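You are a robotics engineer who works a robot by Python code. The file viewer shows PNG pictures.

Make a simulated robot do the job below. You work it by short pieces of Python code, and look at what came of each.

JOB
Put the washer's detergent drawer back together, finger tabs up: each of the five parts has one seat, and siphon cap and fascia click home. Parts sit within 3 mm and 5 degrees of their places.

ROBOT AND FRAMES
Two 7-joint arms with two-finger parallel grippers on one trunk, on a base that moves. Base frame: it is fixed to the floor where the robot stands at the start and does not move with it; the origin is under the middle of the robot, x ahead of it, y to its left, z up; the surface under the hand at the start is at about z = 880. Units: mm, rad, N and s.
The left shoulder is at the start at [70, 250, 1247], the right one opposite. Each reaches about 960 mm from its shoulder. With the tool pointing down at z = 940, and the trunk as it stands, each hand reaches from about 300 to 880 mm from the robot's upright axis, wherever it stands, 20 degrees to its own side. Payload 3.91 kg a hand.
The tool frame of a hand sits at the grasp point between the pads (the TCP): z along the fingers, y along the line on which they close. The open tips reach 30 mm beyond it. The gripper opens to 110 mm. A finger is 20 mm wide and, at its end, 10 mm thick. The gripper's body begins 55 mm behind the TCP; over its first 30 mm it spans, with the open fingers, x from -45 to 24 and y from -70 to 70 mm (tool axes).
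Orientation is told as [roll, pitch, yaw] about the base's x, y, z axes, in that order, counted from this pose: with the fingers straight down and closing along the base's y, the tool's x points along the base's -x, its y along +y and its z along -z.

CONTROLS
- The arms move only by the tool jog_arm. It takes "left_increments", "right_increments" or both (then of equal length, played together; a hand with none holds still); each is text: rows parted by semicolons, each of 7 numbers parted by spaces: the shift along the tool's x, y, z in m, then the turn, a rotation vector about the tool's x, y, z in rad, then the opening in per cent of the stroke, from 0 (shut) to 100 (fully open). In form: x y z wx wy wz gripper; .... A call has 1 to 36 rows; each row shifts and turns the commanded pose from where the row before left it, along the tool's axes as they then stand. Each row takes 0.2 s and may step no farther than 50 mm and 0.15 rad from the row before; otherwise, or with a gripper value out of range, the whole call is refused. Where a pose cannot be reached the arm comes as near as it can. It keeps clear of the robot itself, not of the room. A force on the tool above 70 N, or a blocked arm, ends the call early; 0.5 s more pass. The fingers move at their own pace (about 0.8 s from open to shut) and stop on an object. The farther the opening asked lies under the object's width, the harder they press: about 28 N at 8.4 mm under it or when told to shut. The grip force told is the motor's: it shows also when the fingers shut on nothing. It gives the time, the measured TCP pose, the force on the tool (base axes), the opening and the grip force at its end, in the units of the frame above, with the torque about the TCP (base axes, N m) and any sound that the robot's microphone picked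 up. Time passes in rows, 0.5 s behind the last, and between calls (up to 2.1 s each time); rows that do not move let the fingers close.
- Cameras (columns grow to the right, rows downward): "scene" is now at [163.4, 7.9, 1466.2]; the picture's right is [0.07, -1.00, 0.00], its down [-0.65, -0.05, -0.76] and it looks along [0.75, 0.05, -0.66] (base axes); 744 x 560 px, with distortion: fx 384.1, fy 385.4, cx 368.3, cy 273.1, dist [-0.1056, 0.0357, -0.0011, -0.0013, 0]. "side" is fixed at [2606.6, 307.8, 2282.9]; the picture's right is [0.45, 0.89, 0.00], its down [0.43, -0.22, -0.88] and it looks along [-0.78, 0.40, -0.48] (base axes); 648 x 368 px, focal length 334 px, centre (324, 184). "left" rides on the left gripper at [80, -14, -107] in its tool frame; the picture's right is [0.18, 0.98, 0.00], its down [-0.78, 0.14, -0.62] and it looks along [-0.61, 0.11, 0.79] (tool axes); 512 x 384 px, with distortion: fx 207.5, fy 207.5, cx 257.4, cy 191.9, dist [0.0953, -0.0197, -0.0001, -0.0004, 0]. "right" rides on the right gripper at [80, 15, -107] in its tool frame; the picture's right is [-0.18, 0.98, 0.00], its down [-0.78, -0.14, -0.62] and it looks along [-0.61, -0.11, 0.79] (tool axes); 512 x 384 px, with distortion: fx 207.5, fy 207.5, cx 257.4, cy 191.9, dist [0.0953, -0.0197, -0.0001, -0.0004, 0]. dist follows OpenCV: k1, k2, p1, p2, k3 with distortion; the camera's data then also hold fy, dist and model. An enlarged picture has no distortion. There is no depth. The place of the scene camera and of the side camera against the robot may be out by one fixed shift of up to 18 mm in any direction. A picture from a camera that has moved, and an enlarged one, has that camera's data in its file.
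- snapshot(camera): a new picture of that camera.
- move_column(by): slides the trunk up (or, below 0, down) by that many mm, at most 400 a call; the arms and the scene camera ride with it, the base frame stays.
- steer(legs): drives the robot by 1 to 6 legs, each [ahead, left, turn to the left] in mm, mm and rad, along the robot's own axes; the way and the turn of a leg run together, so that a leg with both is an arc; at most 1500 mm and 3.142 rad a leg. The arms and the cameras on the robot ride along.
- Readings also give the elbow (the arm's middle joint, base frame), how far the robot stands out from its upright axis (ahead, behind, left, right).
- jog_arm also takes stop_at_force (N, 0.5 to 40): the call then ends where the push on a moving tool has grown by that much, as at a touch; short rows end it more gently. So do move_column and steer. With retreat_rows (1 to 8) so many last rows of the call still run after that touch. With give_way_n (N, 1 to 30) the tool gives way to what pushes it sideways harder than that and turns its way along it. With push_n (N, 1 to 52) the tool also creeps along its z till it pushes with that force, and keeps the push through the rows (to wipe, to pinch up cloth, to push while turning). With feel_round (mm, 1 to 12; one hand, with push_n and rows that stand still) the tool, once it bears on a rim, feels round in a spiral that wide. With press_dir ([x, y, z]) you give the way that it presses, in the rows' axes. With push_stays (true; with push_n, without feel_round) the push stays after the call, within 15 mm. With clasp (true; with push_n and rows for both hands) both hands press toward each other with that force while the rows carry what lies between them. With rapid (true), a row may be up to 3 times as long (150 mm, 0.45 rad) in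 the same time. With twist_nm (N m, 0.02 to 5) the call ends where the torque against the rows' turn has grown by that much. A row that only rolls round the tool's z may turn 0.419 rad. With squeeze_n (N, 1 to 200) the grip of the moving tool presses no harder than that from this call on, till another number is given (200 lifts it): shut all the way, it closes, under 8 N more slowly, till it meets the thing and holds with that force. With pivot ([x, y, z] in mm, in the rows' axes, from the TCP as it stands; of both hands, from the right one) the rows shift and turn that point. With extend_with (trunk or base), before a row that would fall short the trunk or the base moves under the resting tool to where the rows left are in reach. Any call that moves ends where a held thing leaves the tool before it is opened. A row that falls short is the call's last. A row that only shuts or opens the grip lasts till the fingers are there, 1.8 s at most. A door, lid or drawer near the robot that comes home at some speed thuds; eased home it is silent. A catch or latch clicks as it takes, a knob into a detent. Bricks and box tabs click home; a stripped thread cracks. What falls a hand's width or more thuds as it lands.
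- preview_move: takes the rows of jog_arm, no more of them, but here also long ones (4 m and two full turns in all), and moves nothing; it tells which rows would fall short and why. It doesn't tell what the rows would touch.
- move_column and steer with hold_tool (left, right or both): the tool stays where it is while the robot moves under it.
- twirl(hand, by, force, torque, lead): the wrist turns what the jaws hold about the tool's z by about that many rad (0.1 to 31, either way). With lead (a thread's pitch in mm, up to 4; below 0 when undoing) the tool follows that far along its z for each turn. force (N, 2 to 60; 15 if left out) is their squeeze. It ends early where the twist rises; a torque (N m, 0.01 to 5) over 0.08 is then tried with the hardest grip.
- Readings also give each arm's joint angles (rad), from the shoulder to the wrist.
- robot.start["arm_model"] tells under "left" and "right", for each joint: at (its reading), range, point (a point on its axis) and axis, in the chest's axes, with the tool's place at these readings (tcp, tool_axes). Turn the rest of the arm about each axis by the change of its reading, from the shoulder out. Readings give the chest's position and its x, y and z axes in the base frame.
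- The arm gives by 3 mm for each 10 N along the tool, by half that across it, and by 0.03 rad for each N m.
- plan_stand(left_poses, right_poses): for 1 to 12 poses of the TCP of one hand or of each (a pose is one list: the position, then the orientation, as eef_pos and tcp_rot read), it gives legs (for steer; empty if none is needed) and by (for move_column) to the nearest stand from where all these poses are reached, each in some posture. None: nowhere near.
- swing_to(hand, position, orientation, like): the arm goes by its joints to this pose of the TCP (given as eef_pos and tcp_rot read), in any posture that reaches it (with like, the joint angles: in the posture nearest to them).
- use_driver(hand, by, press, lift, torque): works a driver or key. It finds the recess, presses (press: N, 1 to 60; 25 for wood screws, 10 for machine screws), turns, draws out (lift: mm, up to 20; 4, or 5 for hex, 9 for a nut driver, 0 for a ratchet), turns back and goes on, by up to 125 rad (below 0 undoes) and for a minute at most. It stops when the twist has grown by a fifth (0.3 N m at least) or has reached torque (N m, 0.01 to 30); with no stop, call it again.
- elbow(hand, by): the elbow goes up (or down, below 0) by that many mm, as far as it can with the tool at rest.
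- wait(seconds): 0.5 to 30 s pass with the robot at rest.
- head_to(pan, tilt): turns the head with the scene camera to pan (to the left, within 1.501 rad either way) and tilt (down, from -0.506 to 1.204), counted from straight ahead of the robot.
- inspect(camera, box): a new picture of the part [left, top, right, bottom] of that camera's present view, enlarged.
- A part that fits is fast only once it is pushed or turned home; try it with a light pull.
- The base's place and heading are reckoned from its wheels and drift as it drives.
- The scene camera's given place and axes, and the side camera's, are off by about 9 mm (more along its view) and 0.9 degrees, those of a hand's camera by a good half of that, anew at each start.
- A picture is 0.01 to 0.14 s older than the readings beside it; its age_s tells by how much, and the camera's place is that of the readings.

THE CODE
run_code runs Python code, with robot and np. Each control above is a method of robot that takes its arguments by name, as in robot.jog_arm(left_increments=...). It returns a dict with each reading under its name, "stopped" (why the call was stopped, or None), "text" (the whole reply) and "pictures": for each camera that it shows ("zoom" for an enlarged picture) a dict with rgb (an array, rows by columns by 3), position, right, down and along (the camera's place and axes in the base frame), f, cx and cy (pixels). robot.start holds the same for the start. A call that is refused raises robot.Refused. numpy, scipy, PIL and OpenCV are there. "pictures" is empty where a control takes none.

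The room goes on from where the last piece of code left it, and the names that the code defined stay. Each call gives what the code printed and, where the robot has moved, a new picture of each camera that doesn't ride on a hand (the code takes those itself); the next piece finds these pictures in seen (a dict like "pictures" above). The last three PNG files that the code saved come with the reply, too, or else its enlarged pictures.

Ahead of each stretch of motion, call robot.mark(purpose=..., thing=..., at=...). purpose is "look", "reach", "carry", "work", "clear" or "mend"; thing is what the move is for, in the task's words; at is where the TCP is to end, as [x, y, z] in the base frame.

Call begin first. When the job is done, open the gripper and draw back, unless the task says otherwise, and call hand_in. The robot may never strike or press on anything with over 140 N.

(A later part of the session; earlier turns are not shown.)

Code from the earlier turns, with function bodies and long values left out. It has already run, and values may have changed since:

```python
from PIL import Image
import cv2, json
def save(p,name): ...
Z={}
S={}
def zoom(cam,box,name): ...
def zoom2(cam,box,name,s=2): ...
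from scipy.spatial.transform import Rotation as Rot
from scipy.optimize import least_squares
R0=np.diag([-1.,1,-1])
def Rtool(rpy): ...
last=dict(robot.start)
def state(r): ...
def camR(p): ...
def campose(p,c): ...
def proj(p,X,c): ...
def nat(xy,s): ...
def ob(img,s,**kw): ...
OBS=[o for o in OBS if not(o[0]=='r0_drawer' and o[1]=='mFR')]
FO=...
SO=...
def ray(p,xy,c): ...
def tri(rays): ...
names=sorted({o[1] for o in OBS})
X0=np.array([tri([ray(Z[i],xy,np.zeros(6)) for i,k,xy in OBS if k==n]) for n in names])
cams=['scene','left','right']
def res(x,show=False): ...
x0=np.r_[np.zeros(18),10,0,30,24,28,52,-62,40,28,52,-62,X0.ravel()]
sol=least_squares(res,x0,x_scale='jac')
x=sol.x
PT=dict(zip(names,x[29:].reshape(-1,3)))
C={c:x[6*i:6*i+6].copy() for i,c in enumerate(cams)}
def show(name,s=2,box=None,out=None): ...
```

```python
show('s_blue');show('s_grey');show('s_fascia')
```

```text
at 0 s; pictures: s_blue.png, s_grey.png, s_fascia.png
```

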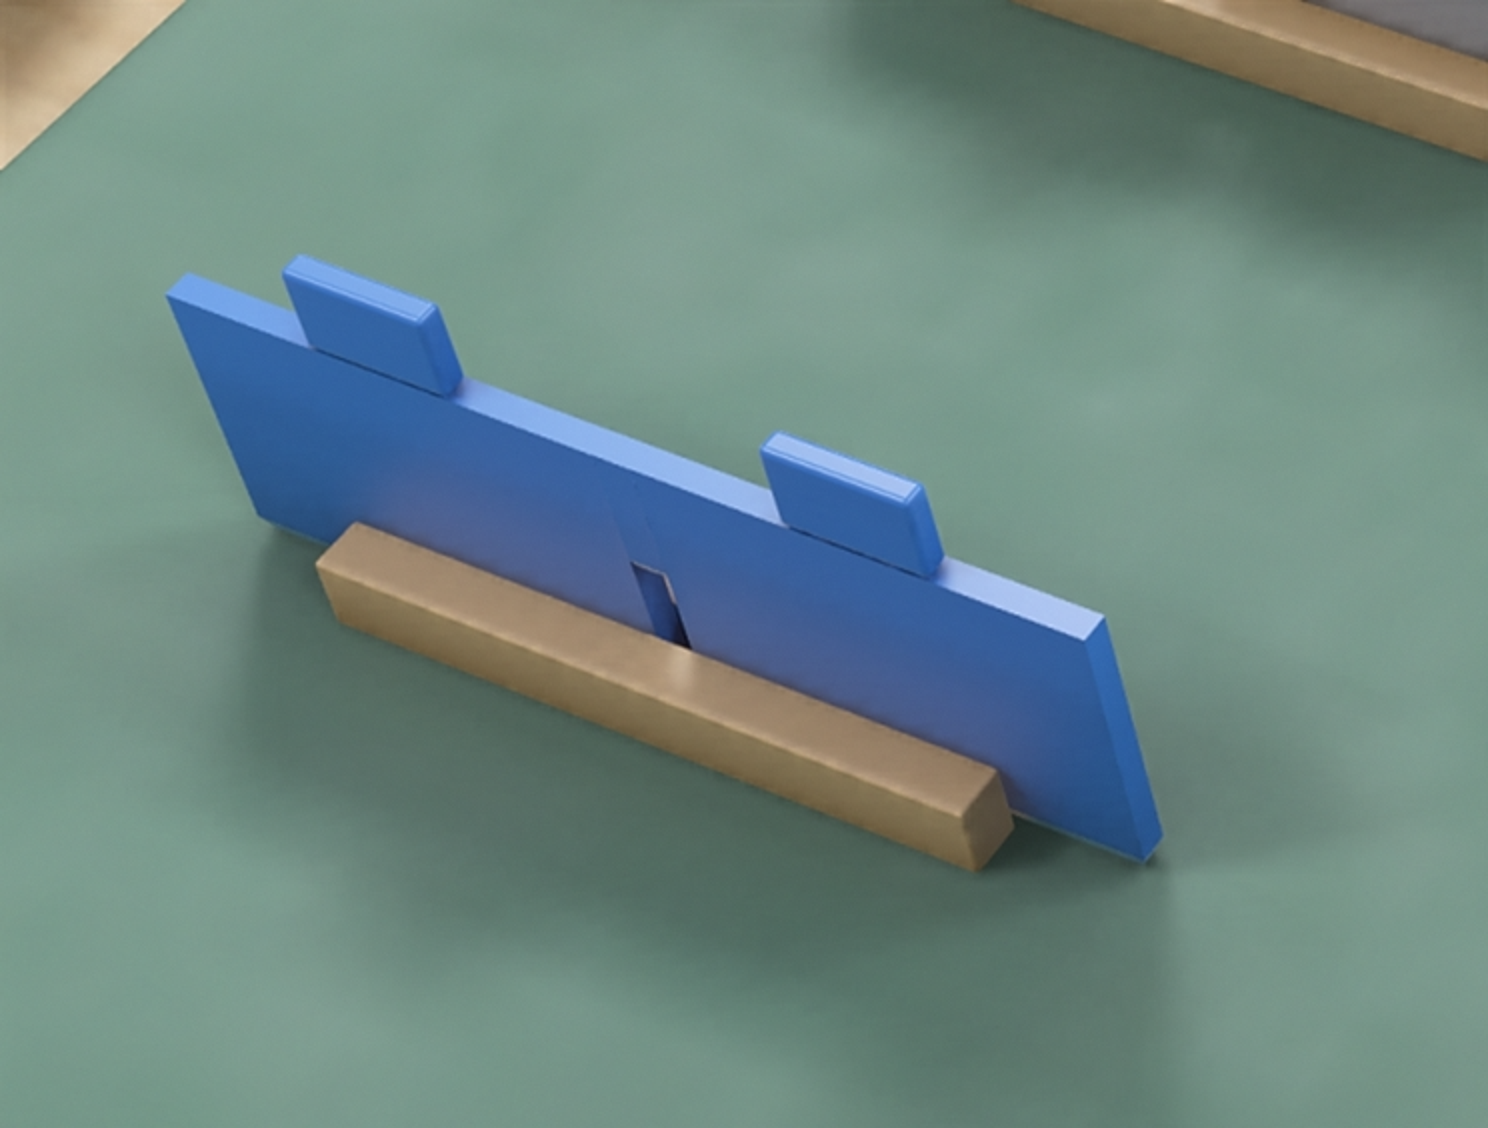

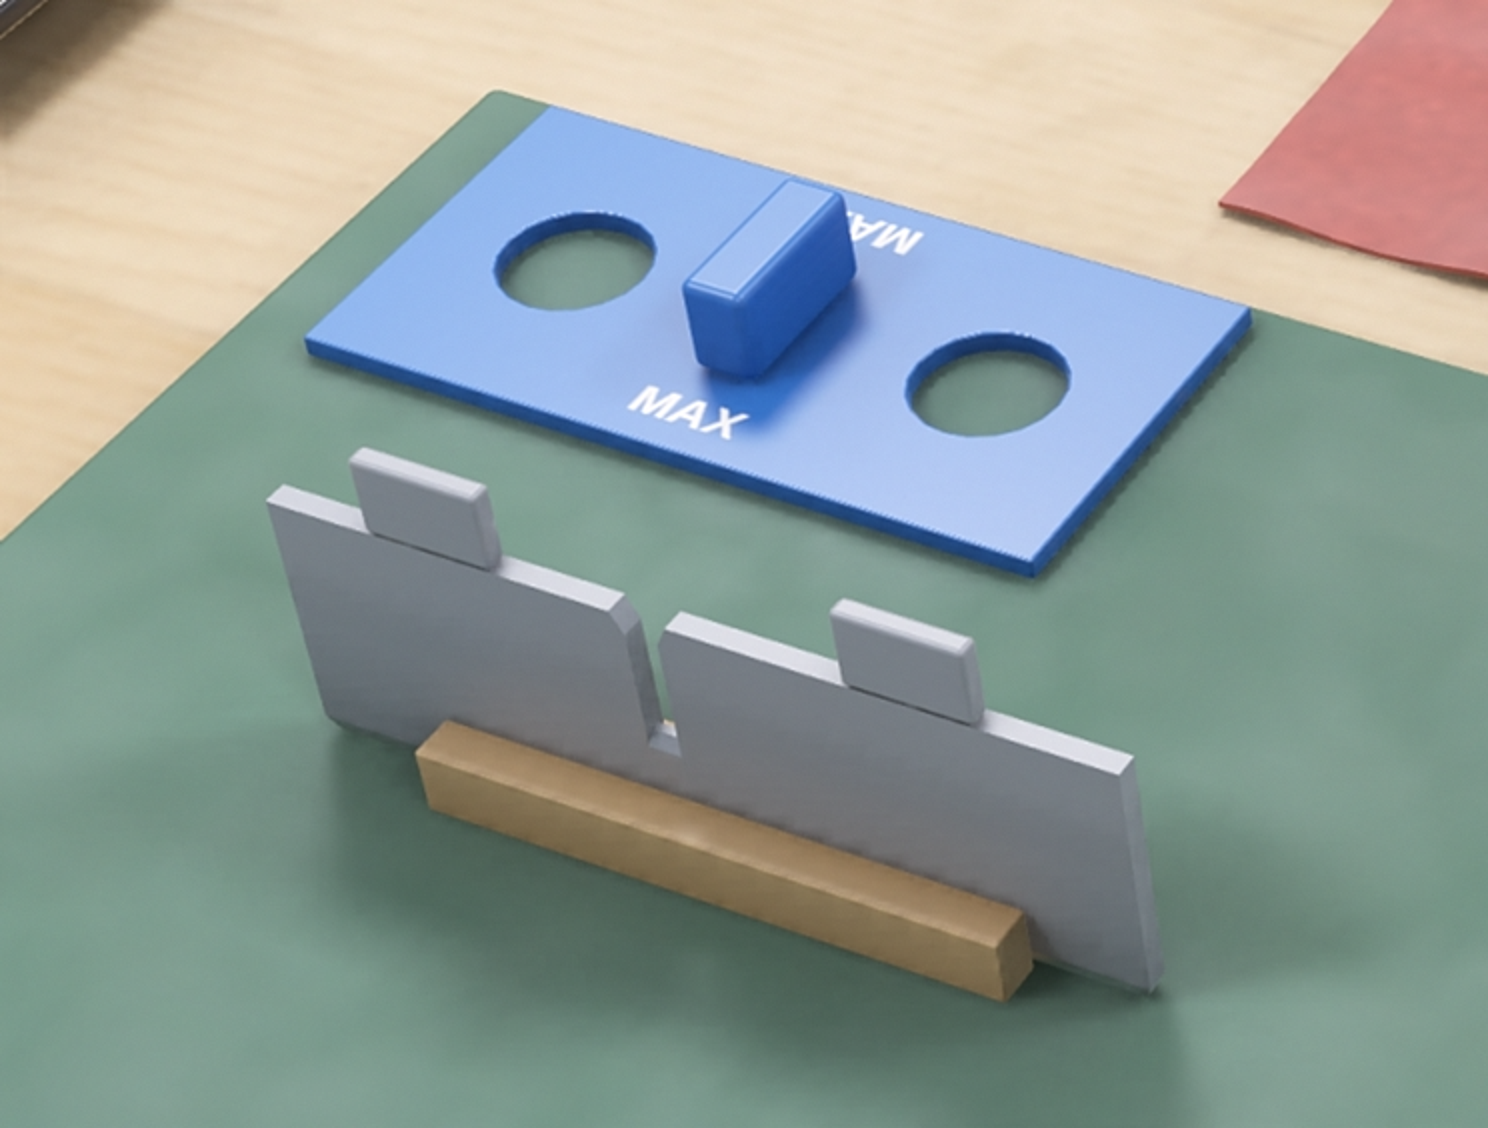

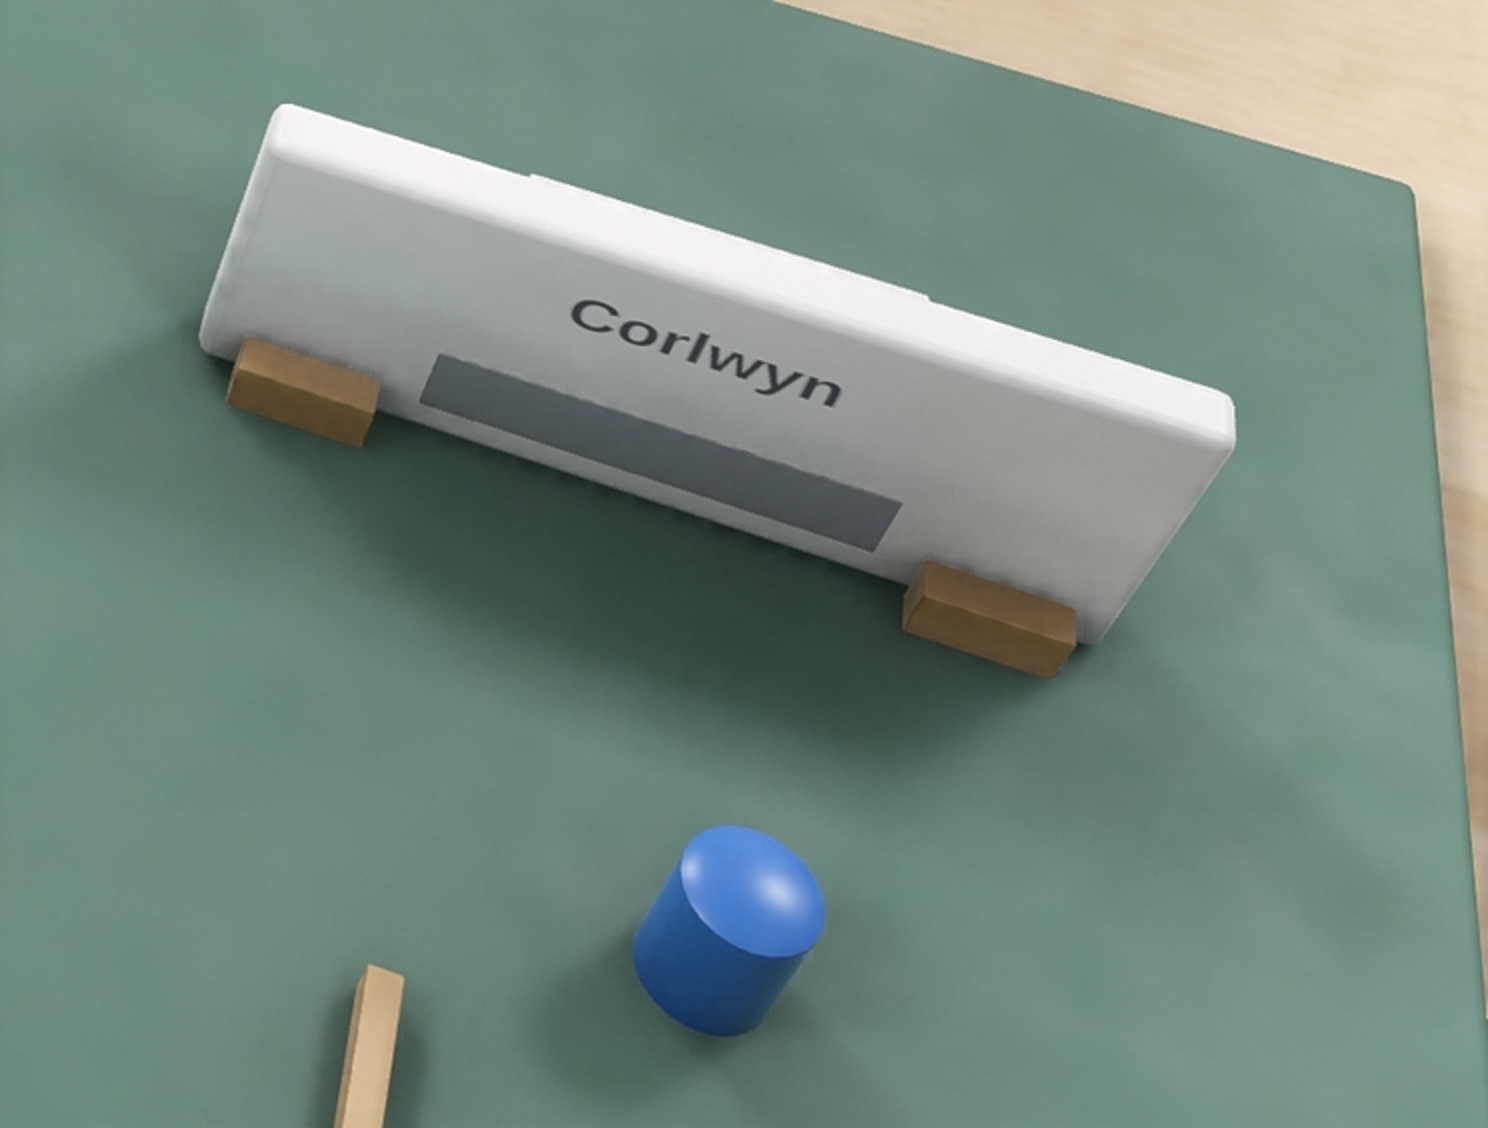

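```python
PAR={}; PRI={}
def par(n,v,s=None,mu=None):
    PAR[n]=float(v)
    PRI[n]=(v if mu is None else mu, s if s else 200.)
AX=['x','y','z','a','b','c']
def frame(n,v,s=(100,100,100,1e-4,1e-4,1),parent='mat',mu=None):
    FR[n]=parent
    for i,k in enumerate(AX): par(n+'_'+k,v[i],s[i],None if mu is None else mu[i])
FR={}
for c in cams:
    for i,k in enumerate(AX): par('c'+c+'_'+k,C[c][i],[8,8,15,.015,.015,.015][i],0)
for i,k in enumerate(AX): par('cside_'+k,0,[15,15,25,.02,.02,.02][i],0)
par('z0',890)
ya=np.radians(-18.6)
frame('D',[465,53,0,0,0,ya],(100,100,.01,1e-4,1e-4,1))
frame('B',[587,277,0,0,0,ya],(100,100,.01,1e-4,5e-3,1))
frame('G',[712,237,0,0,0,ya],(100,100,.01,1e-4,5e-3,1))
frame('M',[832,262,0,0,0,ya],(100,100,.01,1e-4,1e-4,1))
frame('F',[551,-251,0,0,0,ya],(100,100,.01,1e-4,5e-3,1))
frame('K',[460,-245,0,0,0,0],(100,100,.01,1e-4,1e-4,1e-4))
for n,v in dict(W=74,L=230,H=50,t=4,Lm=150,zf=4,uc=68,g=3.5,rt=4,rd=8,rc=2,Hr=50,tu=188,tv=0,tz=33,Iu=109,Iv=35,IIa=-33,IIb=-38,
 Tf=-14,Tb=-8,Tw=26,Th=46,Tt=50,Tc=1.5,Tz=0,Nw=17,bl=69.5,bt=2.5,bh=46,bs1=3,bs2=-3,bsz=23,gl=72,gt=2.5,gh=46,gs=10,gsw=3,gsc=5,gsz=23,mw=69.5,md=35,mt=4,kw=4,kd=15,kh=24,fw=40,fz1=24,fz2=8,chw=34,chu=22,chz=54,Kh=32,Kr=13).items(): par(n,v,30)
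par('tv',0,0.3); par('Tz',0,2)
par('fa',9.5,2);par('fd',.9,1);par('fz',30,.3);par('sx',23,10);par('s1',25,10);par('s2',46,10);par('sz',-64,10)
OB=[]
def O(img,s,fr,*items,sig=0.7):
    for e,xy in zip(items[::2],items[1::2]):
        OB.append(dict(img=img,fr=fr,e=e,code=compile('('+e+')','e','eval'),xy=nat(xy,s),sig=sig))
for i,s,h,sx,sy,xy in FO: O(i,s,h,f'{sx}*fa,{sy}*(w/2+fd),fz',xy,sig=1.5 if i[0]=='s' else .7)
for i,s,h,xys in SO:
    for y,xy in zip(['-s2','-s1','s1','s2'],xys): O(i,s,h,f'sx,{y},sz',xy,sig=.7)
O('s_front',2,'D','0,W,H',(124,296),'0,-W,H',(1221,732),'t,W-t,H',(167,283),'t,-W+t,H',(1200,691),'0,-W,0',(1201,932),
  'Tf,Tw,Tz',(447,696),'Tf,-Tw,Tz',(818,852),'Tb,-Tw,Tz',(834,815),'Tf,Tw,Th',(429,504),'Tf,-Tw,Th',(816,662),'Tb,-Tw,Th',(833,628),
  'Tf+Tc,-Tw+Tc,Tt',(801,626),'Tb-Tc,-Tw+Tc,Tt',(808,612),'Tb-Tc,Tw-Tc,Tt',(451,472),
  'uc+g+rt,-W+t+rd,Hr',(1350,198),'uc-g-rc,-W+t+rd,Hr',(1324,261),'uc-g-rt,-W+t+rd,Hr',(1318,274),'t+rd,g+rt,Hr',(645,420),'t+rd,-g-rt,Hr',(731,454))
O('s_mid',2,'D','Iu,Iv,zf',(637,339),'Iu,IIa,zf',(1072,494),'Iu,IIb,zf',(1105,506),'uc+g+rt,W-t-rd,Hr',(336,251),'uc-g-rc,W-t-rd,Hr',(307,309),'uc-g-rt,W-t-rd,Hr',(297,320),'uc-g-rt,W-t,Hr',(257,304),
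  'uc-g-rt,W-t-rd,zf',(315,519),'uc+g,W-t-rd,zf',(343,472),'Lm,W-t,zf',(540,68),'Lm-rd,g+rt,zf',(908,233),'Lm-rd,g,zf',(931,241),'Lm-rd,-g,zf',(963,251),'Lm-rd,-g-rt,zf',(987,260),'Lm,-W+t,H',(1441,169),'Lm+t,-W+t,H',(1448,148))
O('s_rear',2,'D','L,W,H',(364,154),'L,-W,H',(1308,438),'L-t,W-t,H',(379,178),'L-t,-W+t,H',(1274,447),'Lm,W-t,H',(166,516),'Lm+t,W-t,H',(177,497),'Lm,-W+t,H',(1121,829),'Lm+t,-W+t,H',(1128,807),
  'tu,tv,tz',(722,556),'Lm-rd,g+rt,Hr',(569,684),'Lm-rd,g+rc,Hr',(581,689),'Lm-rd,-g-rc,Hr',(640,707),'Lm-rd,-g-rt,Hr',(652,712),'Iu,Iv,zf',(275,1007))
O('l0_drawer',2,'D','0,W,H',(741,164),'L,W,H',(583,731),'L,-W,H',(189,565),'Iu,Iv,zf',(593,397),'Iu,IIa,zf',(408,300),'Iu,IIb,zf',(393,292),'tu,tv,tz',(431,553),sig=.5)
O('r0_drawer',3,'D','0,-W,H',(614,119),'0,W,H',(1252,244),'L,-W,H',(327,1015),'Iu,Iv,zf',(776,638),'Iu,IIa,zf',(554,602),'Iu,IIb,zf',(538,600),'tu,tv,tz',(584,906),sig=.5)
O('s_blue',2,'B','-bt,bl,bh',(166,294),'bt,bl,bh',(188,273),'-bt,-bl,bh',(1086,641),'bt,-bl,bh',(1104,615),'-bt,bs1,bsz',(631,561),'-bt,bs2,bsz',(665,573),'-bt,-bl,bz',(1144,861),'bt,-bl,bz',(1163,836),'-bt,bl,bz',(257,515))
par('bz',0,2)
O('l0_parts',2,'B','bt,-bl,bh',(391,95),'bt,bl,bh',(738,293),'-bt,bl,bh',(744,284),'-bt,-bl,bz',(407,53),sig=.5)
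O('s_grey',2,'G','-gt,gl,gh',(267,500),'gt,gl,gh',(284,484),'-gt,-gl,gh',(1119,775),'gt,-gl,gh',(1134,755),'-gt,gs+gsc,gh',(609,611),'gt,gs+gsc,gh',(624,593),'-gt,gs-gsc,gh',(665,629),'gt,gs-gsc,gh',(681,611),'-gt,gs+gsw,gsz',(648,745),'-gt,gs-gsw,gsz',(682,756))
O('l0_parts',2,'G','gt,-gl,gh',(247,405),'gt,gl,gh',(569,554),sig=.5)
O('r0_drawer',3,'G','gt,-gl,gh',(1177,976))
O('s_grey',2,'M','-md,mw,mt',(305,337),'-md,-mw,mt',(1033,562),'md,-mw,mt',(1251,307),'md,mw,mt',(551,106),'-md,mw,0',(307,353),'-md,-mw,0',(1034,579),'md,-mw,0',(1252,323),
  '-kd,kw,kh',(691,281),'-kd,-kw,kh',(736,294),'kd,-kw,kh',(834,191),'kd,kw,kh',(791,180))
O('l0_parts',2,'M','-md,-mw,mt',(341,537),'-md,mw,mt',(597,650),'md,-mw,mt',(285,638),'md,mw,mt',(532,738),sig=.5)
O('s_fascia',2,'F','0,fw,fz1',(439,353),'0,-fw,fz1',(903,503),'0,-fw,fz2',(875,552),'0,fw,fz2',(419,403),'chu,chw,chz',(531,174),'chu,-chw,chz',(929,296))
O('r0_fascia',1,'F','0,fw,fz1',(371,171),'0,-fw,fz1',(177,143),'0,-fw,fz2',(185,129.5),'0,fw,fz2',(374,157),'chu,chw,chz',(345,249.5),'chu,-chw,chz',(173,227))
O('s_fascia',2,'K','0,0,Kh',(753,891)); O('r0_fing',3,'K','0,0,Kh',(463,61))
def rv(v): return cv2.Rodrigues(np.array(v,float))[0]
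def eul(a,b,c):
    ca,sa,cb,sb,cc,sc=np.cos(a),np.sin(a),np.cos(b),np.sin(b),np.cos(c),np.sin(c)
    return np.array([[cc*cb,cc*sb*sa-sc*ca,cc*sb*ca+sc*sa],[sc*cb,sc*sb*sa+cc*ca,sc*sb*ca-cc*sa],[-sb,cb*sa,cb*ca]])
def v6(Q,n): return np.array([Q.get(n+'_'+k,0.) for k in AX])
MOUNT={}
for h in ['left','right']:
    P,R,w=state(robot.start)[h]; MOUNT[h]=(R.T@(S[h]['position']-P),R.T@camR(S[h]))
def stopnoise(k,who,sp=.3,sr=.0012):
    for i,a in enumerate(AX):
        if f'n{who}{k}_{a}' not in PAR: par(f'n{who}{k}_{a}',0,sp if i<3 else sr)
def toolpose(Q,p,h):
    P,R,w=p['st'][h]; n=v6(Q,f"nt{h}{p['k']}"); return P+n[:3],rv(n[3:])@R
def cpose(Q,p):
    c=v6(Q,'c'+p['cam']); n=v6(Q,f"nc{p['cam']}{p['k']}")
    if '_R' not in p: p['_R']=camR(p)
    R=rv(n[3:])@p['_R']; return p['position']+n[:3]+R@c[:3],R@rv(c[3:])
def fpose(Q,fr,p=None):
    if fr in('left','right'): return toolpose(Q,p,fr)
    if fr=='mat': return np.array([0,0,Q['z0']]),np.eye(3)
    P,R=fpose(Q,FR[fr],p); v=v6(Q,fr); return P+R@v[:3],R@eul(*v[3:])
def prj(Q,p,X):
    P,R=cpose(Q,p); q=(np.atleast_2d(X)-P)@R
    return np.stack([p['cx']+p['f']*q[:,0]/q[:,2],p['cy']+p['f']*q[:,1]/q[:,2]],1)
def groups():
    G={}
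    for o in OB: G.setdefault((o['img'],o['fr']),[]).append(o)
    return G
class Rec(dict):
    def __init__(s,*a): super().__init__(*a); s.used=set()
    def __getitem__(s,k): s.used.add(k); return super().__getitem__(k)
    def get(s,k,d=None): s.used.add(k); return super().get(k,d)
def gres(Q,key,os_):
    img,fr=key; p=Z[img]; P,R=fpose(Q,fr,p)
    env={'np':np,'w':p['st'][fr][2] if fr in('left','right') else 0}
    X=np.array([eval(o['code'],env,Q) for o in os_],float)@R.T+P
    return ((prj(Q,p,X)-np.array([o['xy'] for o in os_]))/np.array([[o['sig']] for o in os_])).ravel()
EXTRA=[]
def solve(verbose=True,it=12,thr=2.5):
    global COV,NM
    G=groups(); fs=[(lambda Q,k=k,o=o:gres(Q,k,o)) for k,o in G.items()]+EXTRA
    NM=list(PAR); ix={n:i for i,n in enumerate(NM)}; dep=[]
    for f in fs:
        Q=Rec(PAR); f(Q); dep.append([n for n in Q.used if n in ix])
    mu=np.array([PRI[n][0] for n in NM]); sg=np.array([PRI[n][1] for n in NM])
    for _ in range(it):
        x=np.array([PAR[n] for n in NM]); A=np.diag(1/sg**2); b=-(x-mu)/sg**2; cost=0;nr=0
        for f,d in zip(fs,dep):
            r=np.atleast_1d(f(PAR)); J=np.zeros((len(r),len(d)))
            for j,n in enumerate(d):
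                v=PAR[n]; PAR[n]=v+1e-6; J[:,j]=(f(PAR)-r)/1e-6; PAR[n]=v
            w=1/np.maximum(1,np.abs(r)/2); ii=[ix[n] for n in d]
            A[np.ix_(ii,ii)]+=J.T@(J*w[:,None]); b[ii]-=J.T@(w*r); cost+=r@r; nr+=len(r)
        s=1/np.sqrt(np.diag(A)); COV=np.linalg.inv(A*s*s[:,None])*s*s[:,None]; dx=COV@b
        for n,v in zip(NM,x+dx): PAR[n]=v
        if np.max(np.abs(dx)/np.sqrt(np.diag(COV)))<.02: break
    if verbose:
        print('rms',np.sqrt(cost/nr))
        for k,o in G.items():
            r=gres(PAR,k,o).reshape(-1,2)
            for oo,e in zip(o,r):
                if np.abs(e).max()>thr: print('  out',k,oo['e'],e*oo['sig'])
def sd(n): i=NM.index(n); return np.sqrt(COV[i,i])
def pf(*ns):
    for n in ns:
        v=v6(PAR,n); s=np.array([sd(n+'_'+k) for k in AX]); print(n,v[:3],np.degrees(v[3:]),'+-',s[:3],np.degrees(s[3:]))
def pd(*ns): print({n:round(PAR[n],1) for n in (ns or [n for n in PAR if '_' not in n])})
for who in ['tleft','tright']: stopnoise(0,who)
solve(); pf('cscene','cleft','cright','D','B','G','M','F','K','ntleft0','ntright0'); pd(); print(sd('z0'))
```

```text
rms 0.6845187921914045
  out ('s_front', 'D') Tf+Tc,-Tw+Tc,Tt [ 2.67 -1.28]
  out ('s_front', 'D') t+rd,g+rt,Hr [-1.8  -0.37]
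cscene [4.85 7.8  6.99] [ 0.18  0.   -0.66] +- [0.49 0.63 0.62] [0.07 0.05 0.04]
cleft [-2.95  3.52 -9.17] [ 0.16  0.61 -0.24] +- [0.32 0.43 0.51] [0.09 0.05 0.06]
cright [ 1.31  0.71 16.18] [ 0.04  0.02 -0.44] +- [0.32 0.4  0.5 ] [0.09 0.05 0.07]
D [465.94  53.05   0.  ] [  0.    -0.   -18.65] +- [0.52 0.31 0.01] [0.01 0.01 0.06]
B [588.33 276.58   0.  ] [  0.     0.08 -18.68] +- [0.73 0.49 0.01] [0.01 0.18 0.08]
G [712.62 237.11  -0.  ] [  0.     0.06 -18.7 ] +- [0.98 0.51 0.01] [0.01 0.25 0.11]
M [830.63 261.02  -0.  ] [  0.    -0.   -18.61] +- [1.25 0.6  0.01] [0.01 0.01 0.1 ]
F [ 551.08 -250.54   -0.  ] [ -0.     0.03 -18.48] +- [0.93 0.7  0.01] [0.01 0.28 0.15]
K [ 460.36 -240.13   -0.  ] [-0.  0.  0.] +- [1.01 0.89 0.01] [0.01 0.01 0.01]
ntleft0 [-0.    0.01  0.03] [-0.04  0.04  0.02] +- [0.28 0.3  0.25] [0.05 0.06 0.06]
ntright0 [ 0.    0.   -0.02] [-0.01 -0.04 -0.03] +- [0.28 0.3  0.25] [0.05 0.06 0.06]
{'z0': np.float64(891.8), 'W': np.float64(73.9), 'L': np.float64(228.5), 'H': np.float64(49.2), 't': np.float64(4.0), 'Lm': np.float64(149.2), 'zf': np.float64(3.7), 'uc': np.float64(69.0), 'g': np.float64(2.5), 'rt': np.float64(3.6), 'rd': np.float64(6.0), 'rc': np.float64(1.6), 'Hr': np.float64(49.6), 'tu': np.float64(188.6), 'tv': np.float64(-0.1), 'tz': np.float64(31.8), 'Iu': np.float64(109.3), 'Iv': np.float64(35.4), 'IIa': np.float64(-32.4), 'IIb': np.float64(-37.4), 'Tf': np.float64(-9.5), 'Tb': np.float64(-4.3), 'Tw': np.float64(26.0), 'Th': np.float64(46.5), 'Tt': np.float64(50.7), 'Tc': np.float64(2.0), 'Tz': np.float64(0.6), 'Nw': np.float64(17.0), 'bl': np.float64(69.5), 'bt': np.float64(2.0), 'bh': np.float64(45.1), 'bs1': np.float64(2.6), 'bs2': np.float64(-2.6), 'bsz': np.float64(25.1), 'gl': np.float64(71.9), 'gt': np.float64(2.0), 'gh': np.float64(45.1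), 'gs': np.float64(7.6), 'gsw': np.float64(2.9), 'gsc': np.float64(4.8), 'gsz': np.float64(19.2), 'mw': np.float64(69.1), 'md': np.float64(34.5), 'mt': np.float64(3.4), 'kw': np.float64(4.2), 'kd': np.float64(14.5), 'kh': np.float64(21.5), 'fw': np.float64(39.9), 'fz1': np.float64(23.5), 'fz2': np.float64(8.3), 'chw': np.float64(34.0), 'chu': np.float64(21.6), 'chz': np.float64(54.0), 'Kh': np.float64(27.7), 'Kr': np.float64(13.0), 'fa': np.float64(9.5), 'fd': np.float64(1.0), 'fz': np.float64(30.0), 'sx': np.float64(23.5), 's1': np.float64(25.2), 's2': np.float64(46.0), 'sz': np.float64(-64.1), 'bz': np.float64(2.1)}
0.908867241394727
at 0 s; pictures: none, as the robot has not moved
```

```python
from scipy.interpolate import PchipInterpolator
KSTOP=0; LOG=[]
def W(fr,v,p=None):
    P,R=fpose(PAR,fr,p); return P+R@np.array(v,float)
def Ry(yaw): return Rtool([0,0,yaw])
def cur(h): return state(last)[h]
def rows_of(P,R,poses):
    out=[]
    for P2,R2,g in poses:
        d=R.T@(P2-P)/1000; w=Rot.from_matrix(R.T@R2).as_rotvec()
        out.append(' '.join(f'{v:.6f}' for v in [*d,*w])+f' {np.clip(g/1.1,0,100):.2f}'); P,R=P2,R2
    return '; '.join(out)
def rounded(pts,rad):
    pts=[np.array(p,float) for p in pts]; out=[pts[0]]
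    for i in range(1,len(pts)-1):
        a,b,c=pts[i-1:i+2]; la,lc=np.linalg.norm(a-b),np.linalg.norm(c-b)
        A=b+(a-b)/la*min(rad,la*.5); Cc=b+(c-b)/lc*min(rad,lc*.5)
        out+=[(1-t)**2*A+2*t*(1-t)*b+t*t*Cc for t in np.linspace(0,1,20)]
    return np.array(out+[pts[-1]])
def path(h,pts,R2,g,g0=None,rad=40,step=40,rstep=.135,rwin=(0,1),start=None,nmin=3):
    P,R,w=start or cur(h); g0=g if g0 is None else g0
    q=rounded([P]+list(pts),rad); s=np.r_[0,np.cumsum(np.linalg.norm(np.diff(q,axis=0),axis=1))+1e-9]; Ls=s[-1]
    wv=Rot.from_matrix(R2@R.T).as_rotvec()
    for n in range(nmin,80):
        t=(np.arange(n)+.5)/n; v=np.minimum(1,np.minimum(t,1-t)/.22); f=np.r_[0,np.cumsum(v)/v.sum()]
        fr=np.clip((f-rwin[0])/(rwin[1]-rwin[0]),0,1)
        if np.diff(f).max()*Ls<=step and np.diff(fr).max()*np.linalg.norm(wv)<=rstep: break
    return [(np.array([np.interp(a*Ls,s,q[:,i]) for i in range(3)]),rv(wv*b)@R,g0+(g-g0)*min(1,a*1.5)) for a,b in zip(f[1:],fr[1:])]
def report(r,h):
    global last,KSTOP
    last=r; KSTOP+=1; LOG.append({k:v for k,v in r.items() if k!='pictures'})
    print('stop',KSTOP,'t',r['time_s'],'stopped:',r['stopped'])
    print({k[len(h)+1:]:v for k,v in r.items() if k.startswith(h+'_')},'chest',r.get('chest position'))
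    ex={k:v for k,v in r.items() if k not in robot.start}
    if ex: print('EXTRA',ex)
def play(h,poses,**kw):
    P,R,w=cur(h); r=robot.jog_arm(**{h+'_increments':rows_of(P,R,poses)},**kw); report(r,h); return r
def prev(h,poses):
    P,R,w=cur(h); print(robot.preview_move(**{h+'_increments':rows_of(P,R,poses)})['text'])
def pic(cam,box,name,s=2):
    r=robot.inspect(camera=cam,box=[int(round(b)) for b in box]); p=r['pictures']['zoom']; p['cam']=cam; p['st']=state(last); p['k']=KSTOP; Z[name]=p
    if s: show(name,s)
    return p
def back(img,xy,s,fr,axis,val):
    p=Z[img]; P,R=cpose(PAR,p); xy=nat(xy,s); d=R@np.array([(xy[0]-p['cx'])/p['f'],(xy[1]-p['cy'])/p['f'],1])
    Pf,Rf=fpose(PAR,fr,p); o=Rf.T@(P-Pf); d=Rf.T@d; return o+d*(val-o[axis])/d[axis]
print('grey tabs',[back('s_grey',q,2,'G',0,-2) for q in [(350,459),(474,497),(830,612),(962,655)]])
print('blue tabs',[back('s_blue',q,2,'B',0,-2) for q in [(282,272),(422,322),(760,450),(906,506)]])
print('fascia',[back('s_fascia',q,2,'F',0,0) for q in [(262,148),(1236,452),(700,284)]])
print('ledge',back('s_rear',(404,232),2,'D',0,PAR['L']-4),back('s_rear',(1235,480),2,'D',0,PAR['L']-4))
yD=PAR['D_c']
Lp=[[*W('G',[0,-7,48]),0,0,yD-np.pi/2],[*W('D',[83,0,52]),0,0,yD],[*W('B',[0,16,48]),0,0,yD-np.pi/2],[*W('D',[69,16,52]),0,0,yD-np.pi/2],[*W('M',[0,0,36]),0,0,yD],[*W('D',[189,0,75]),0,0,yD]]
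Rp=[[*W('K',[0,0,40]),0,0,0],[*W('D',[189,0,45]),0,0,0],[*W('F',[6,0,85]),0,0,yD+np.pi/2],[*W('D',[-16,0,85]),0,0,yD+np.pi/2]]
f=lambda A:[[float(v) for v in a] for a in A]
print(robot.plan_stand(left_poses=f(Lp),right_poses=f(Rp))['text'])
pp=path('left',[W('G',[0,-7,105])],Ry(PAR['G_c']-np.pi/2),40,g0=110); print(len(pp)); prev('left',pp)
```

```text
grey tabs [array([-2.  , 53.74, 59.44]), array([-2.  , 32.27, 59.7 ]), array([ -2.  , -27.23,  59.24]), array([ -2.  , -48.61,  59.  ])]
blue tabs [array([-2.  , 46.18, 59.34]), array([-2.  , 24.46, 59.78]), array([ -2.  , -25.89,  59.32]), array([ -2.  , -46.94,  58.98])]
fascia [array([ 0.  , 80.78, 63.15]), array([  0.  , -79.57,  62.82]), array([ 0.  ,  5.69, 63.17])]
ledge [224.46  65.48  39.53] [224.46 -65.27  40.53]
legs: [[75.0, 75.0, 0.0], [0.0, 0.0, -0.262]]
by: 0.0
19
every row is in reach
at 0 s; pictures: scene, side
```

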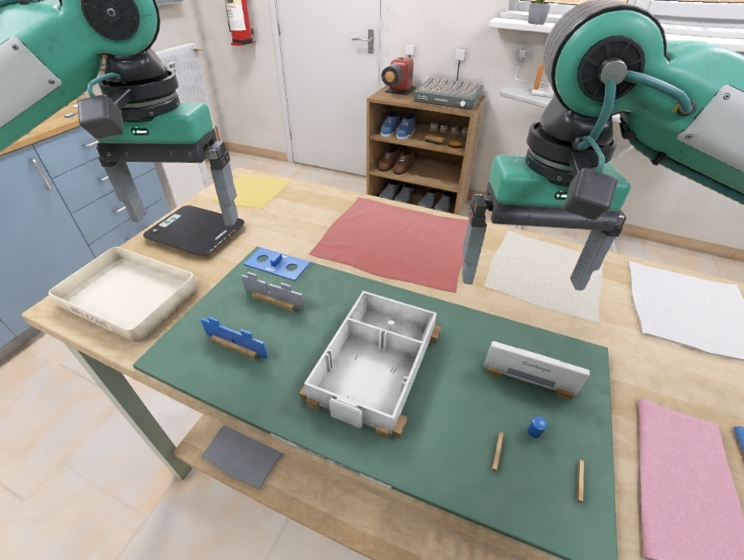

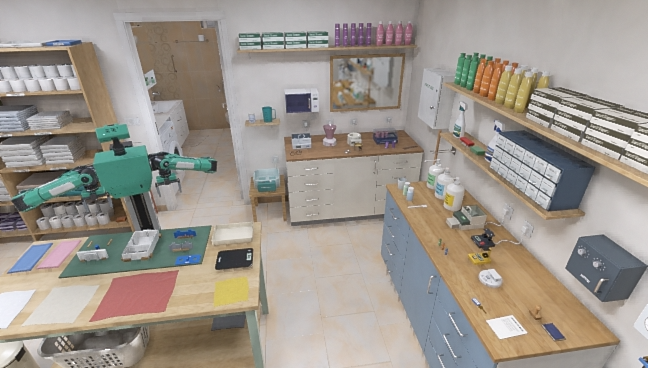

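```python
for p in Lp: print('L',np.array(p),robot.plan_stand(left_poses=f([p]))['text'].replace('\n',' '))
for p in Rp: print('R',np.array(p),robot.plan_stand(right_poses=f([p]))['text'].replace('\n',' '))
up=np.array([0,0,80.])
def seq(A):
    o=[]
    for p in A:
        P=np.array(p[:3]);R=Rtool(p[3:]); o+=[(P+up,R,40),(P,R,40),(P+up,R,40)]
    return o
for h,A in [('left',Lp[:4]),('left',Lp[4:]),('right',Rp)]:
    try: prev(h,seq(A))
    except Exception as e: print(e)
```

```text
L [710.42 230.46 939.77   0.     0.    -1.9 ] legs: [[75.0, 0.0, 0.0]] by: 0.0
L [544.58  26.5  943.77   0.     0.    -0.33] legs: [] by: 0.0
L [593.52 291.72 939.77   0.     0.    -1.9 ] legs: [] by: 0.0
L [536.43  46.14 943.77   0.     0.    -1.9 ] legs: [] by: 0.0
L [830.63 261.02 927.77   0.     0.    -0.33] legs: [[75.0, 0.0, 0.0], [0.0, 0.0, -0.524]] by: 0.0
L [645.01  -7.4  966.77   0.     0.    -0.33] legs: [[0.0, -75.0, 0.0]] by: 0.0
R [ 460.36 -240.13  931.77    0.      0.      0.  ] legs: [] by: 0.0
R [645.01  -7.4  936.77   0.     0.     0.  ] legs: [[0.0, 75.0, 0.0]] by: 0.0
R [ 556.82 -252.46  976.76    0.      0.      1.25] legs: [] by: 0.0
R [450.78  58.16 976.77   0.     0.     1.25] legs: [] by: 0.0
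every row is in reach
every row is in reach
right hand would fall short: row 7, 8, 9, 10 (row 7: joint 7 at its end (1 is at the shoulder); short by 67.0 mm and 0.314 rad; another posture of the arm reaches the last pose; with extend_with the robot looks for a place from which the rows are in reach)
at 0 s; pictures: scene, side
```

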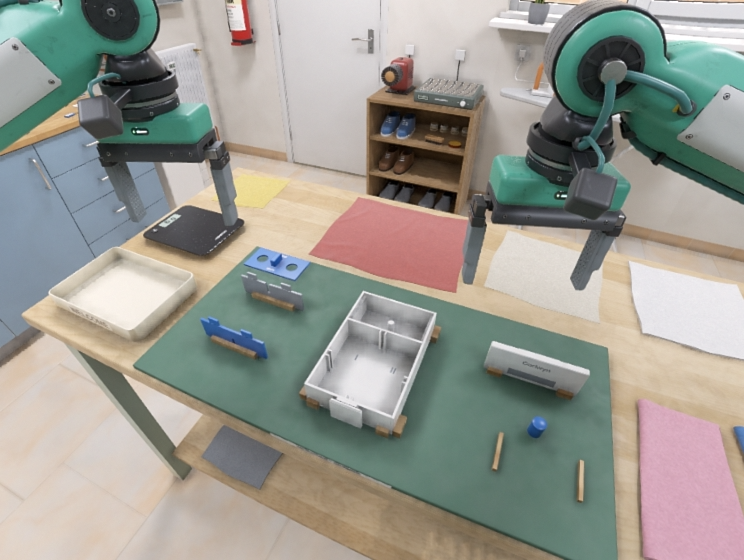

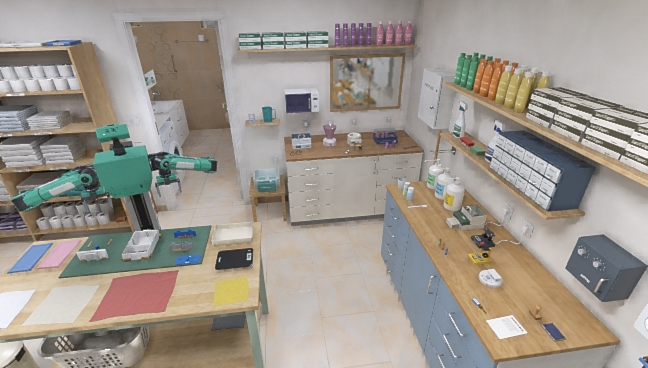

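```python
Rp=[[*W('K',[0,0,40]),0,0,yD],[*W('D',[189,0,45]),0,0,yD],[*W('F',[6,0,85]),0,0,yD-np.pi/2],[*W('D',[-16,0,85]),0,0,yD-np.pi/2]]
prev('right',seq(Rp))
def mark(p,t,at): robot.mark(purpose=p,thing=t,at=[round(float(v),1) for v in at])
mark('reach','grey divider',W('G',[0,-7,48]))
r=play('left',path('left',[W('G',[0,-7,150]),W('G',[0,-7,105])],Ry(PAR['G_c']-np.pi/2),40,g0=110,rwin=(0,.92)))
print(r['text']); print(r['pictures'].keys())
pic('left',[110,40,410,260],'l1_a',3)
pic('scene',[200,200,340,320],'s1_a',2);
```

```text
every row is in reach
stop 1 t 5.0 stopped: None
{'eef_pos': [710.8, 228.6, 996.8], 'tcp_rot': [-0.002, 0.004, -1.898], 'force': [0.6, 0.7, -0.8], 'moment': [0.01, 0.01, -0.03], 'gripper_width': 39.6, 'gripper_force': 0.0, 'joint angles': [1.47, 0.586, -1.55, 1.299, 1.494, -1.513, -1.185], 'elbow': [411.2, 454.3, 1211.8]} chest [5.3, 1.1, 1246.5]
EXTRA {"left joints allow a turn about the tool's z of": [1.745, -4.189]}
time_s: 5.0
left_eef_pos: [710.8, 228.6, 996.8]
left_tcp_rot: [-0.002, 0.004, -1.898]
left_force: [0.6, 0.7, -0.8]
left_moment: [0.01, 0.01, -0.03]
left_gripper_width: 39.6
left_gripper_force: 0.0
left_joint angles: [1.47, 0.586, -1.55, 1.299, 1.494, -1.513, -1.185]
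left_elbow: [411.2, 454.3, 1211.8]
right_eef_pos: [480.7, -143.2, 1213.2]
right_tcp_rot: [-0.001, 0.003, 0.0]
right_force: [0.5, 0.1, -0.1]
right_moment: [-0.01, 0.0, -0.04]
right_gripper_width: 109.8
right_gripper_force: 0.0
right_joint angles: [1.679, 0.672, -1.253, 2.009, -1.325, 1.88, -1.752]
right_elbow: [390.0, -484.0, 1287.7]
left joints allow a turn about the tool's z of: [1.745, -4.189]
trunk travel left (down, up): [-682.0, 258.0]
robot x, y, heading: [-0.3, -2.2, -0.002]
stands out: [771.0, 290.0, 529.0, 562.0]
chest position: [5.3, 1.1, 1246.5]
chest axes: [[1.0, 0.0, -0.0044], [0.0, 1.0, -0.0001], [0.0044, 0.0001, 1.0]]
head pan, tilt: [0.07, 0.71]
dict_keys([])
at 5 s; pictures: scene, side, l1_a.png, s1_a.png
```

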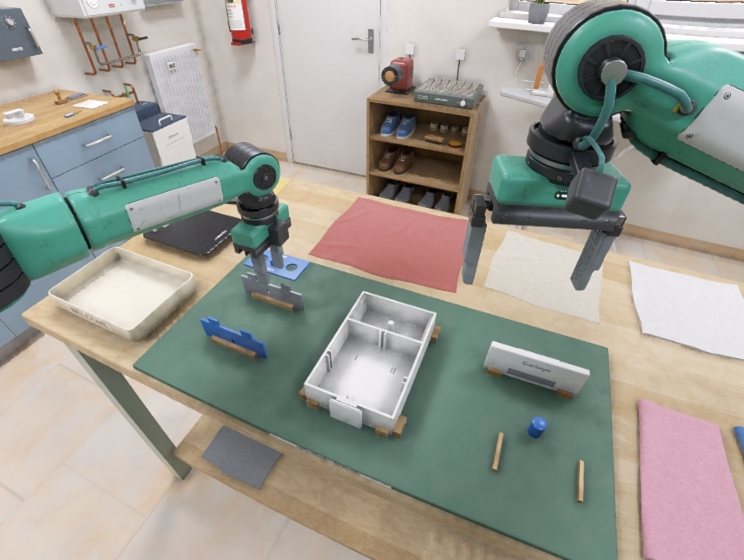

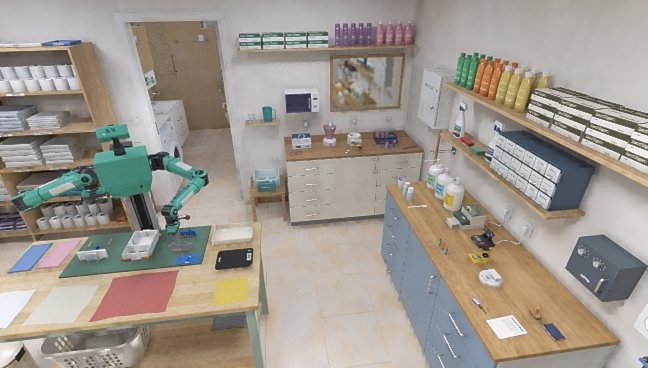

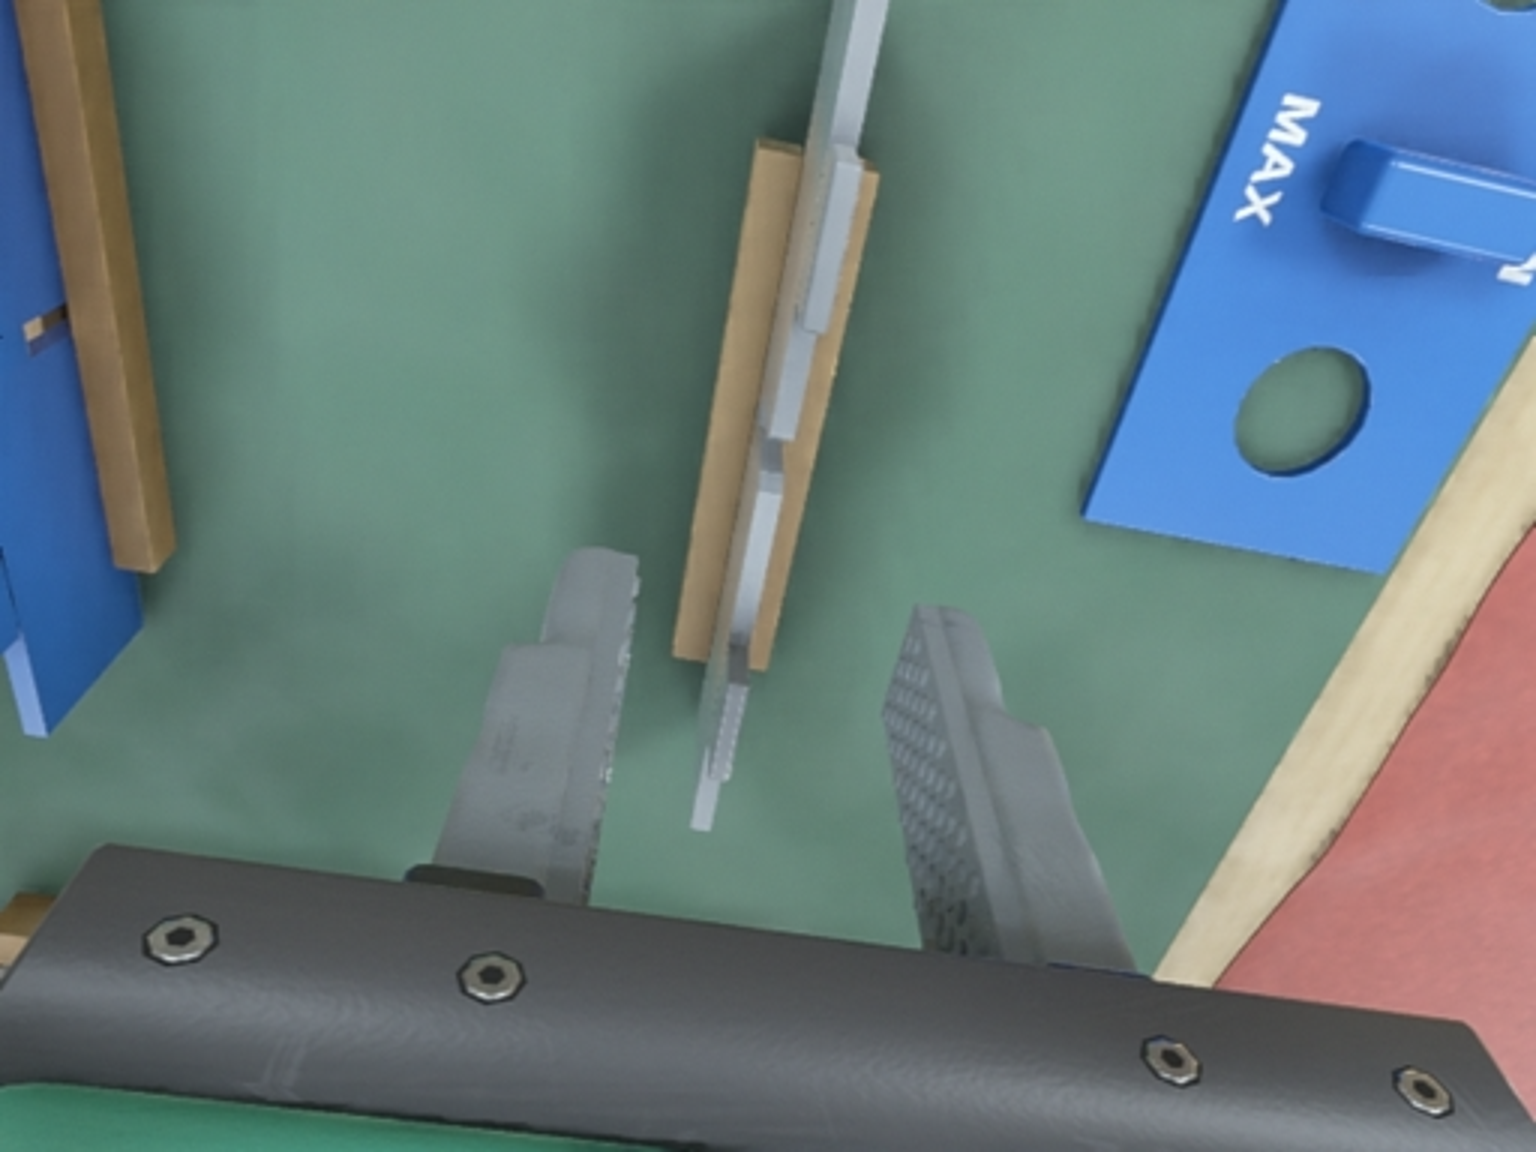

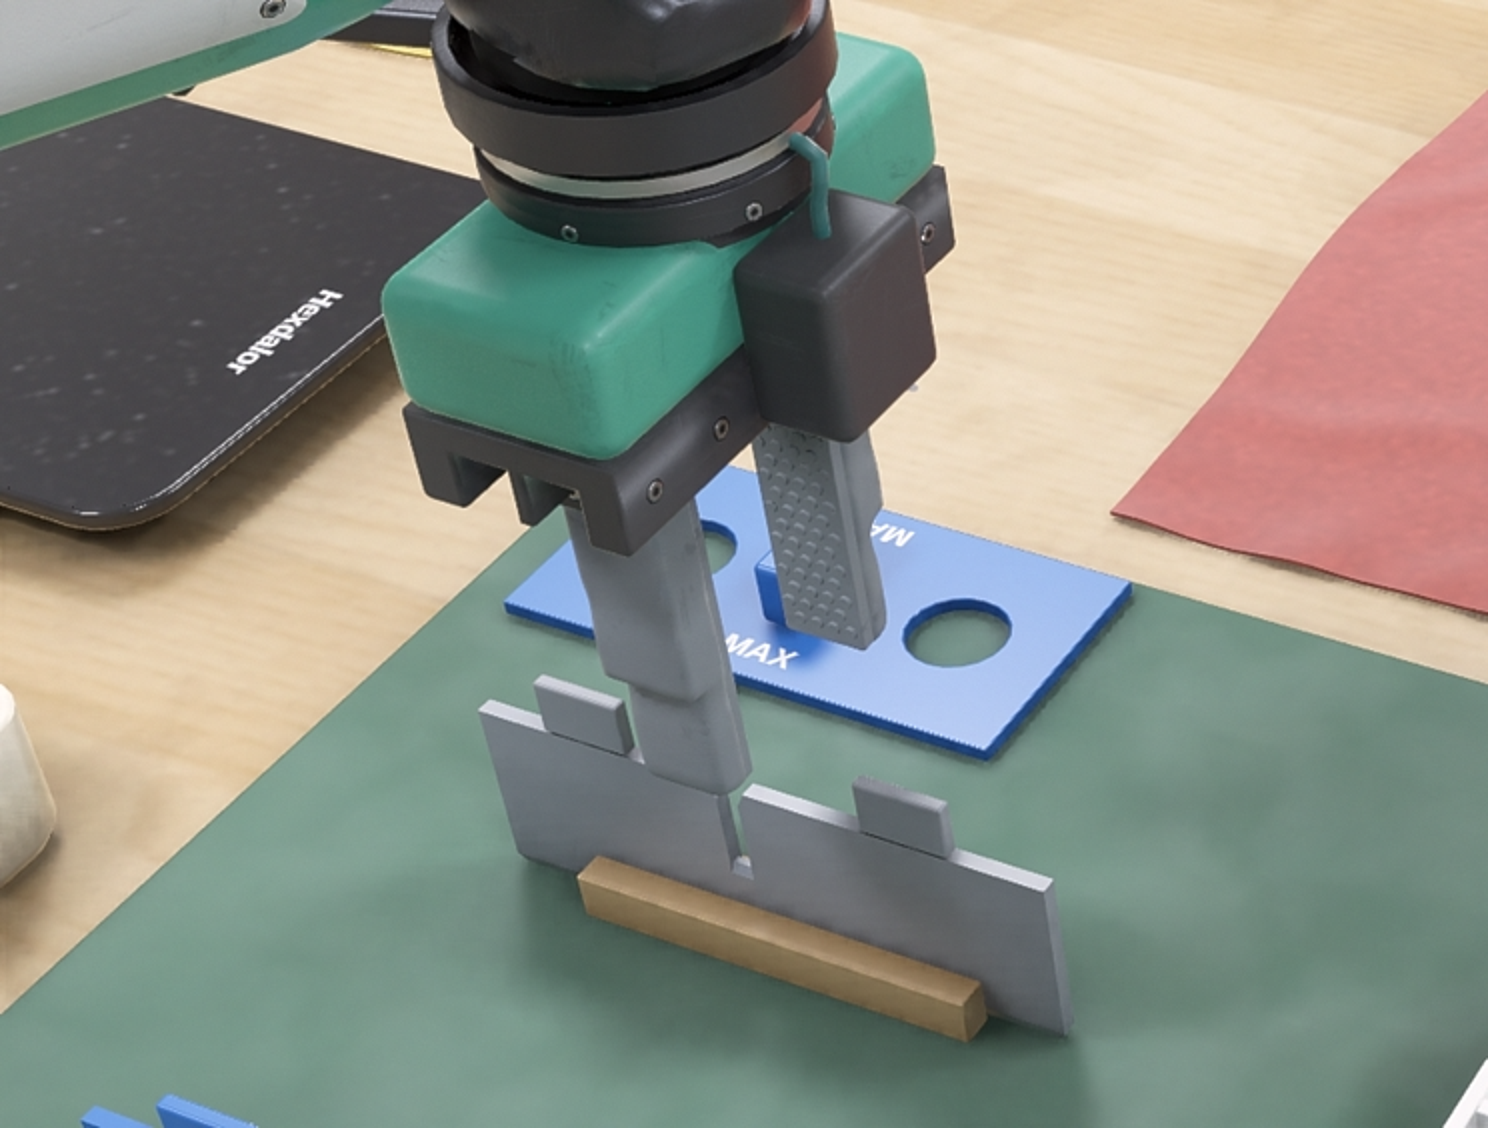

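```python
def mnt(p,h):
    P,R,w=p['st'][h]; return R.T@(p['position']-P), np.degrees(Rot.from_matrix(R.T@camR(p)@MOUNT[h][1].T).as_rotvec())
print(MOUNT['left'][0],mnt(Z['l1_a'],'left'),Z['l1_a']['position'],Z['s1_a']['position'])
p=pic('left',[10,0,502,260],'l1_b',3); print(mnt(p,'left'),p['position'])
q=pic('scene',[200,200,340,320],'s1_b',0); print(q['position'],q['along'].tolist(),Z['s1_a']['along'].tolist())
q=pic('right',[270,15,470,195],'r1_b',0); print(mnt(q,'right'),MOUNT['right'][0])
def pp_(img,fr,e,s):
    p=Z[img]; v=eval('('+e+')',{'w':p['st'][fr][2] if fr in('left','right') else 0},PAR); return (prj(PAR,p,W(fr,v,p))[0]+.5)*s-.5
for fr,e in [('G','-gt,-gl,gh'),('G','gt,-gl,gh'),('M','-md,-mw,mt'),('M','md,-mw,mt'),('B','bt,-bl,bh'),('left','fa,w/2+fd,fz')]: print(fr,e,pp_('l1_a',fr,e,3),pp_('l1_b',fr,e,3))
```

```text
[  81.31  -14.7  -107.72] (array([  81.18,  -15.26, -107.15]), array([-0.19, -0.09, -0.06])) [ 722.5  309.9 1104.3] [ 164.1    7.5 1466.2]
(array([  81.18,  -15.26, -107.15]), array([-0.19, -0.09, -0.06])) [ 722.5  309.9 1104.3]
[ 164.1    7.5 1466.2] [0.7533, 0.0522, -0.6556] [0.7533, 0.0522, -0.6556]
(array([  82.02,   14.59, -106.47]), array([0.01, 0.06, 0.  ])) [  82.12   14.59 -106.27]
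G -gt,-gl,gh [691.73 824.6 ] [730.96 647.08]
G gt,-gl,gh [711.23 827.36] [743.36 648.83]
M -md,-mw,mt [1083.15  518.07] [979.84 452.18]
M md,-mw,mt [1383.57  572.64] [1170.85  486.88]
B bt,-bl,bh [ 46.07 732.55] [320.43 588.55]
left fa,w/2+fd,fz [916.2  604.35] [873.69 507.04]
at 5 s; pictures: l1_b.png
```

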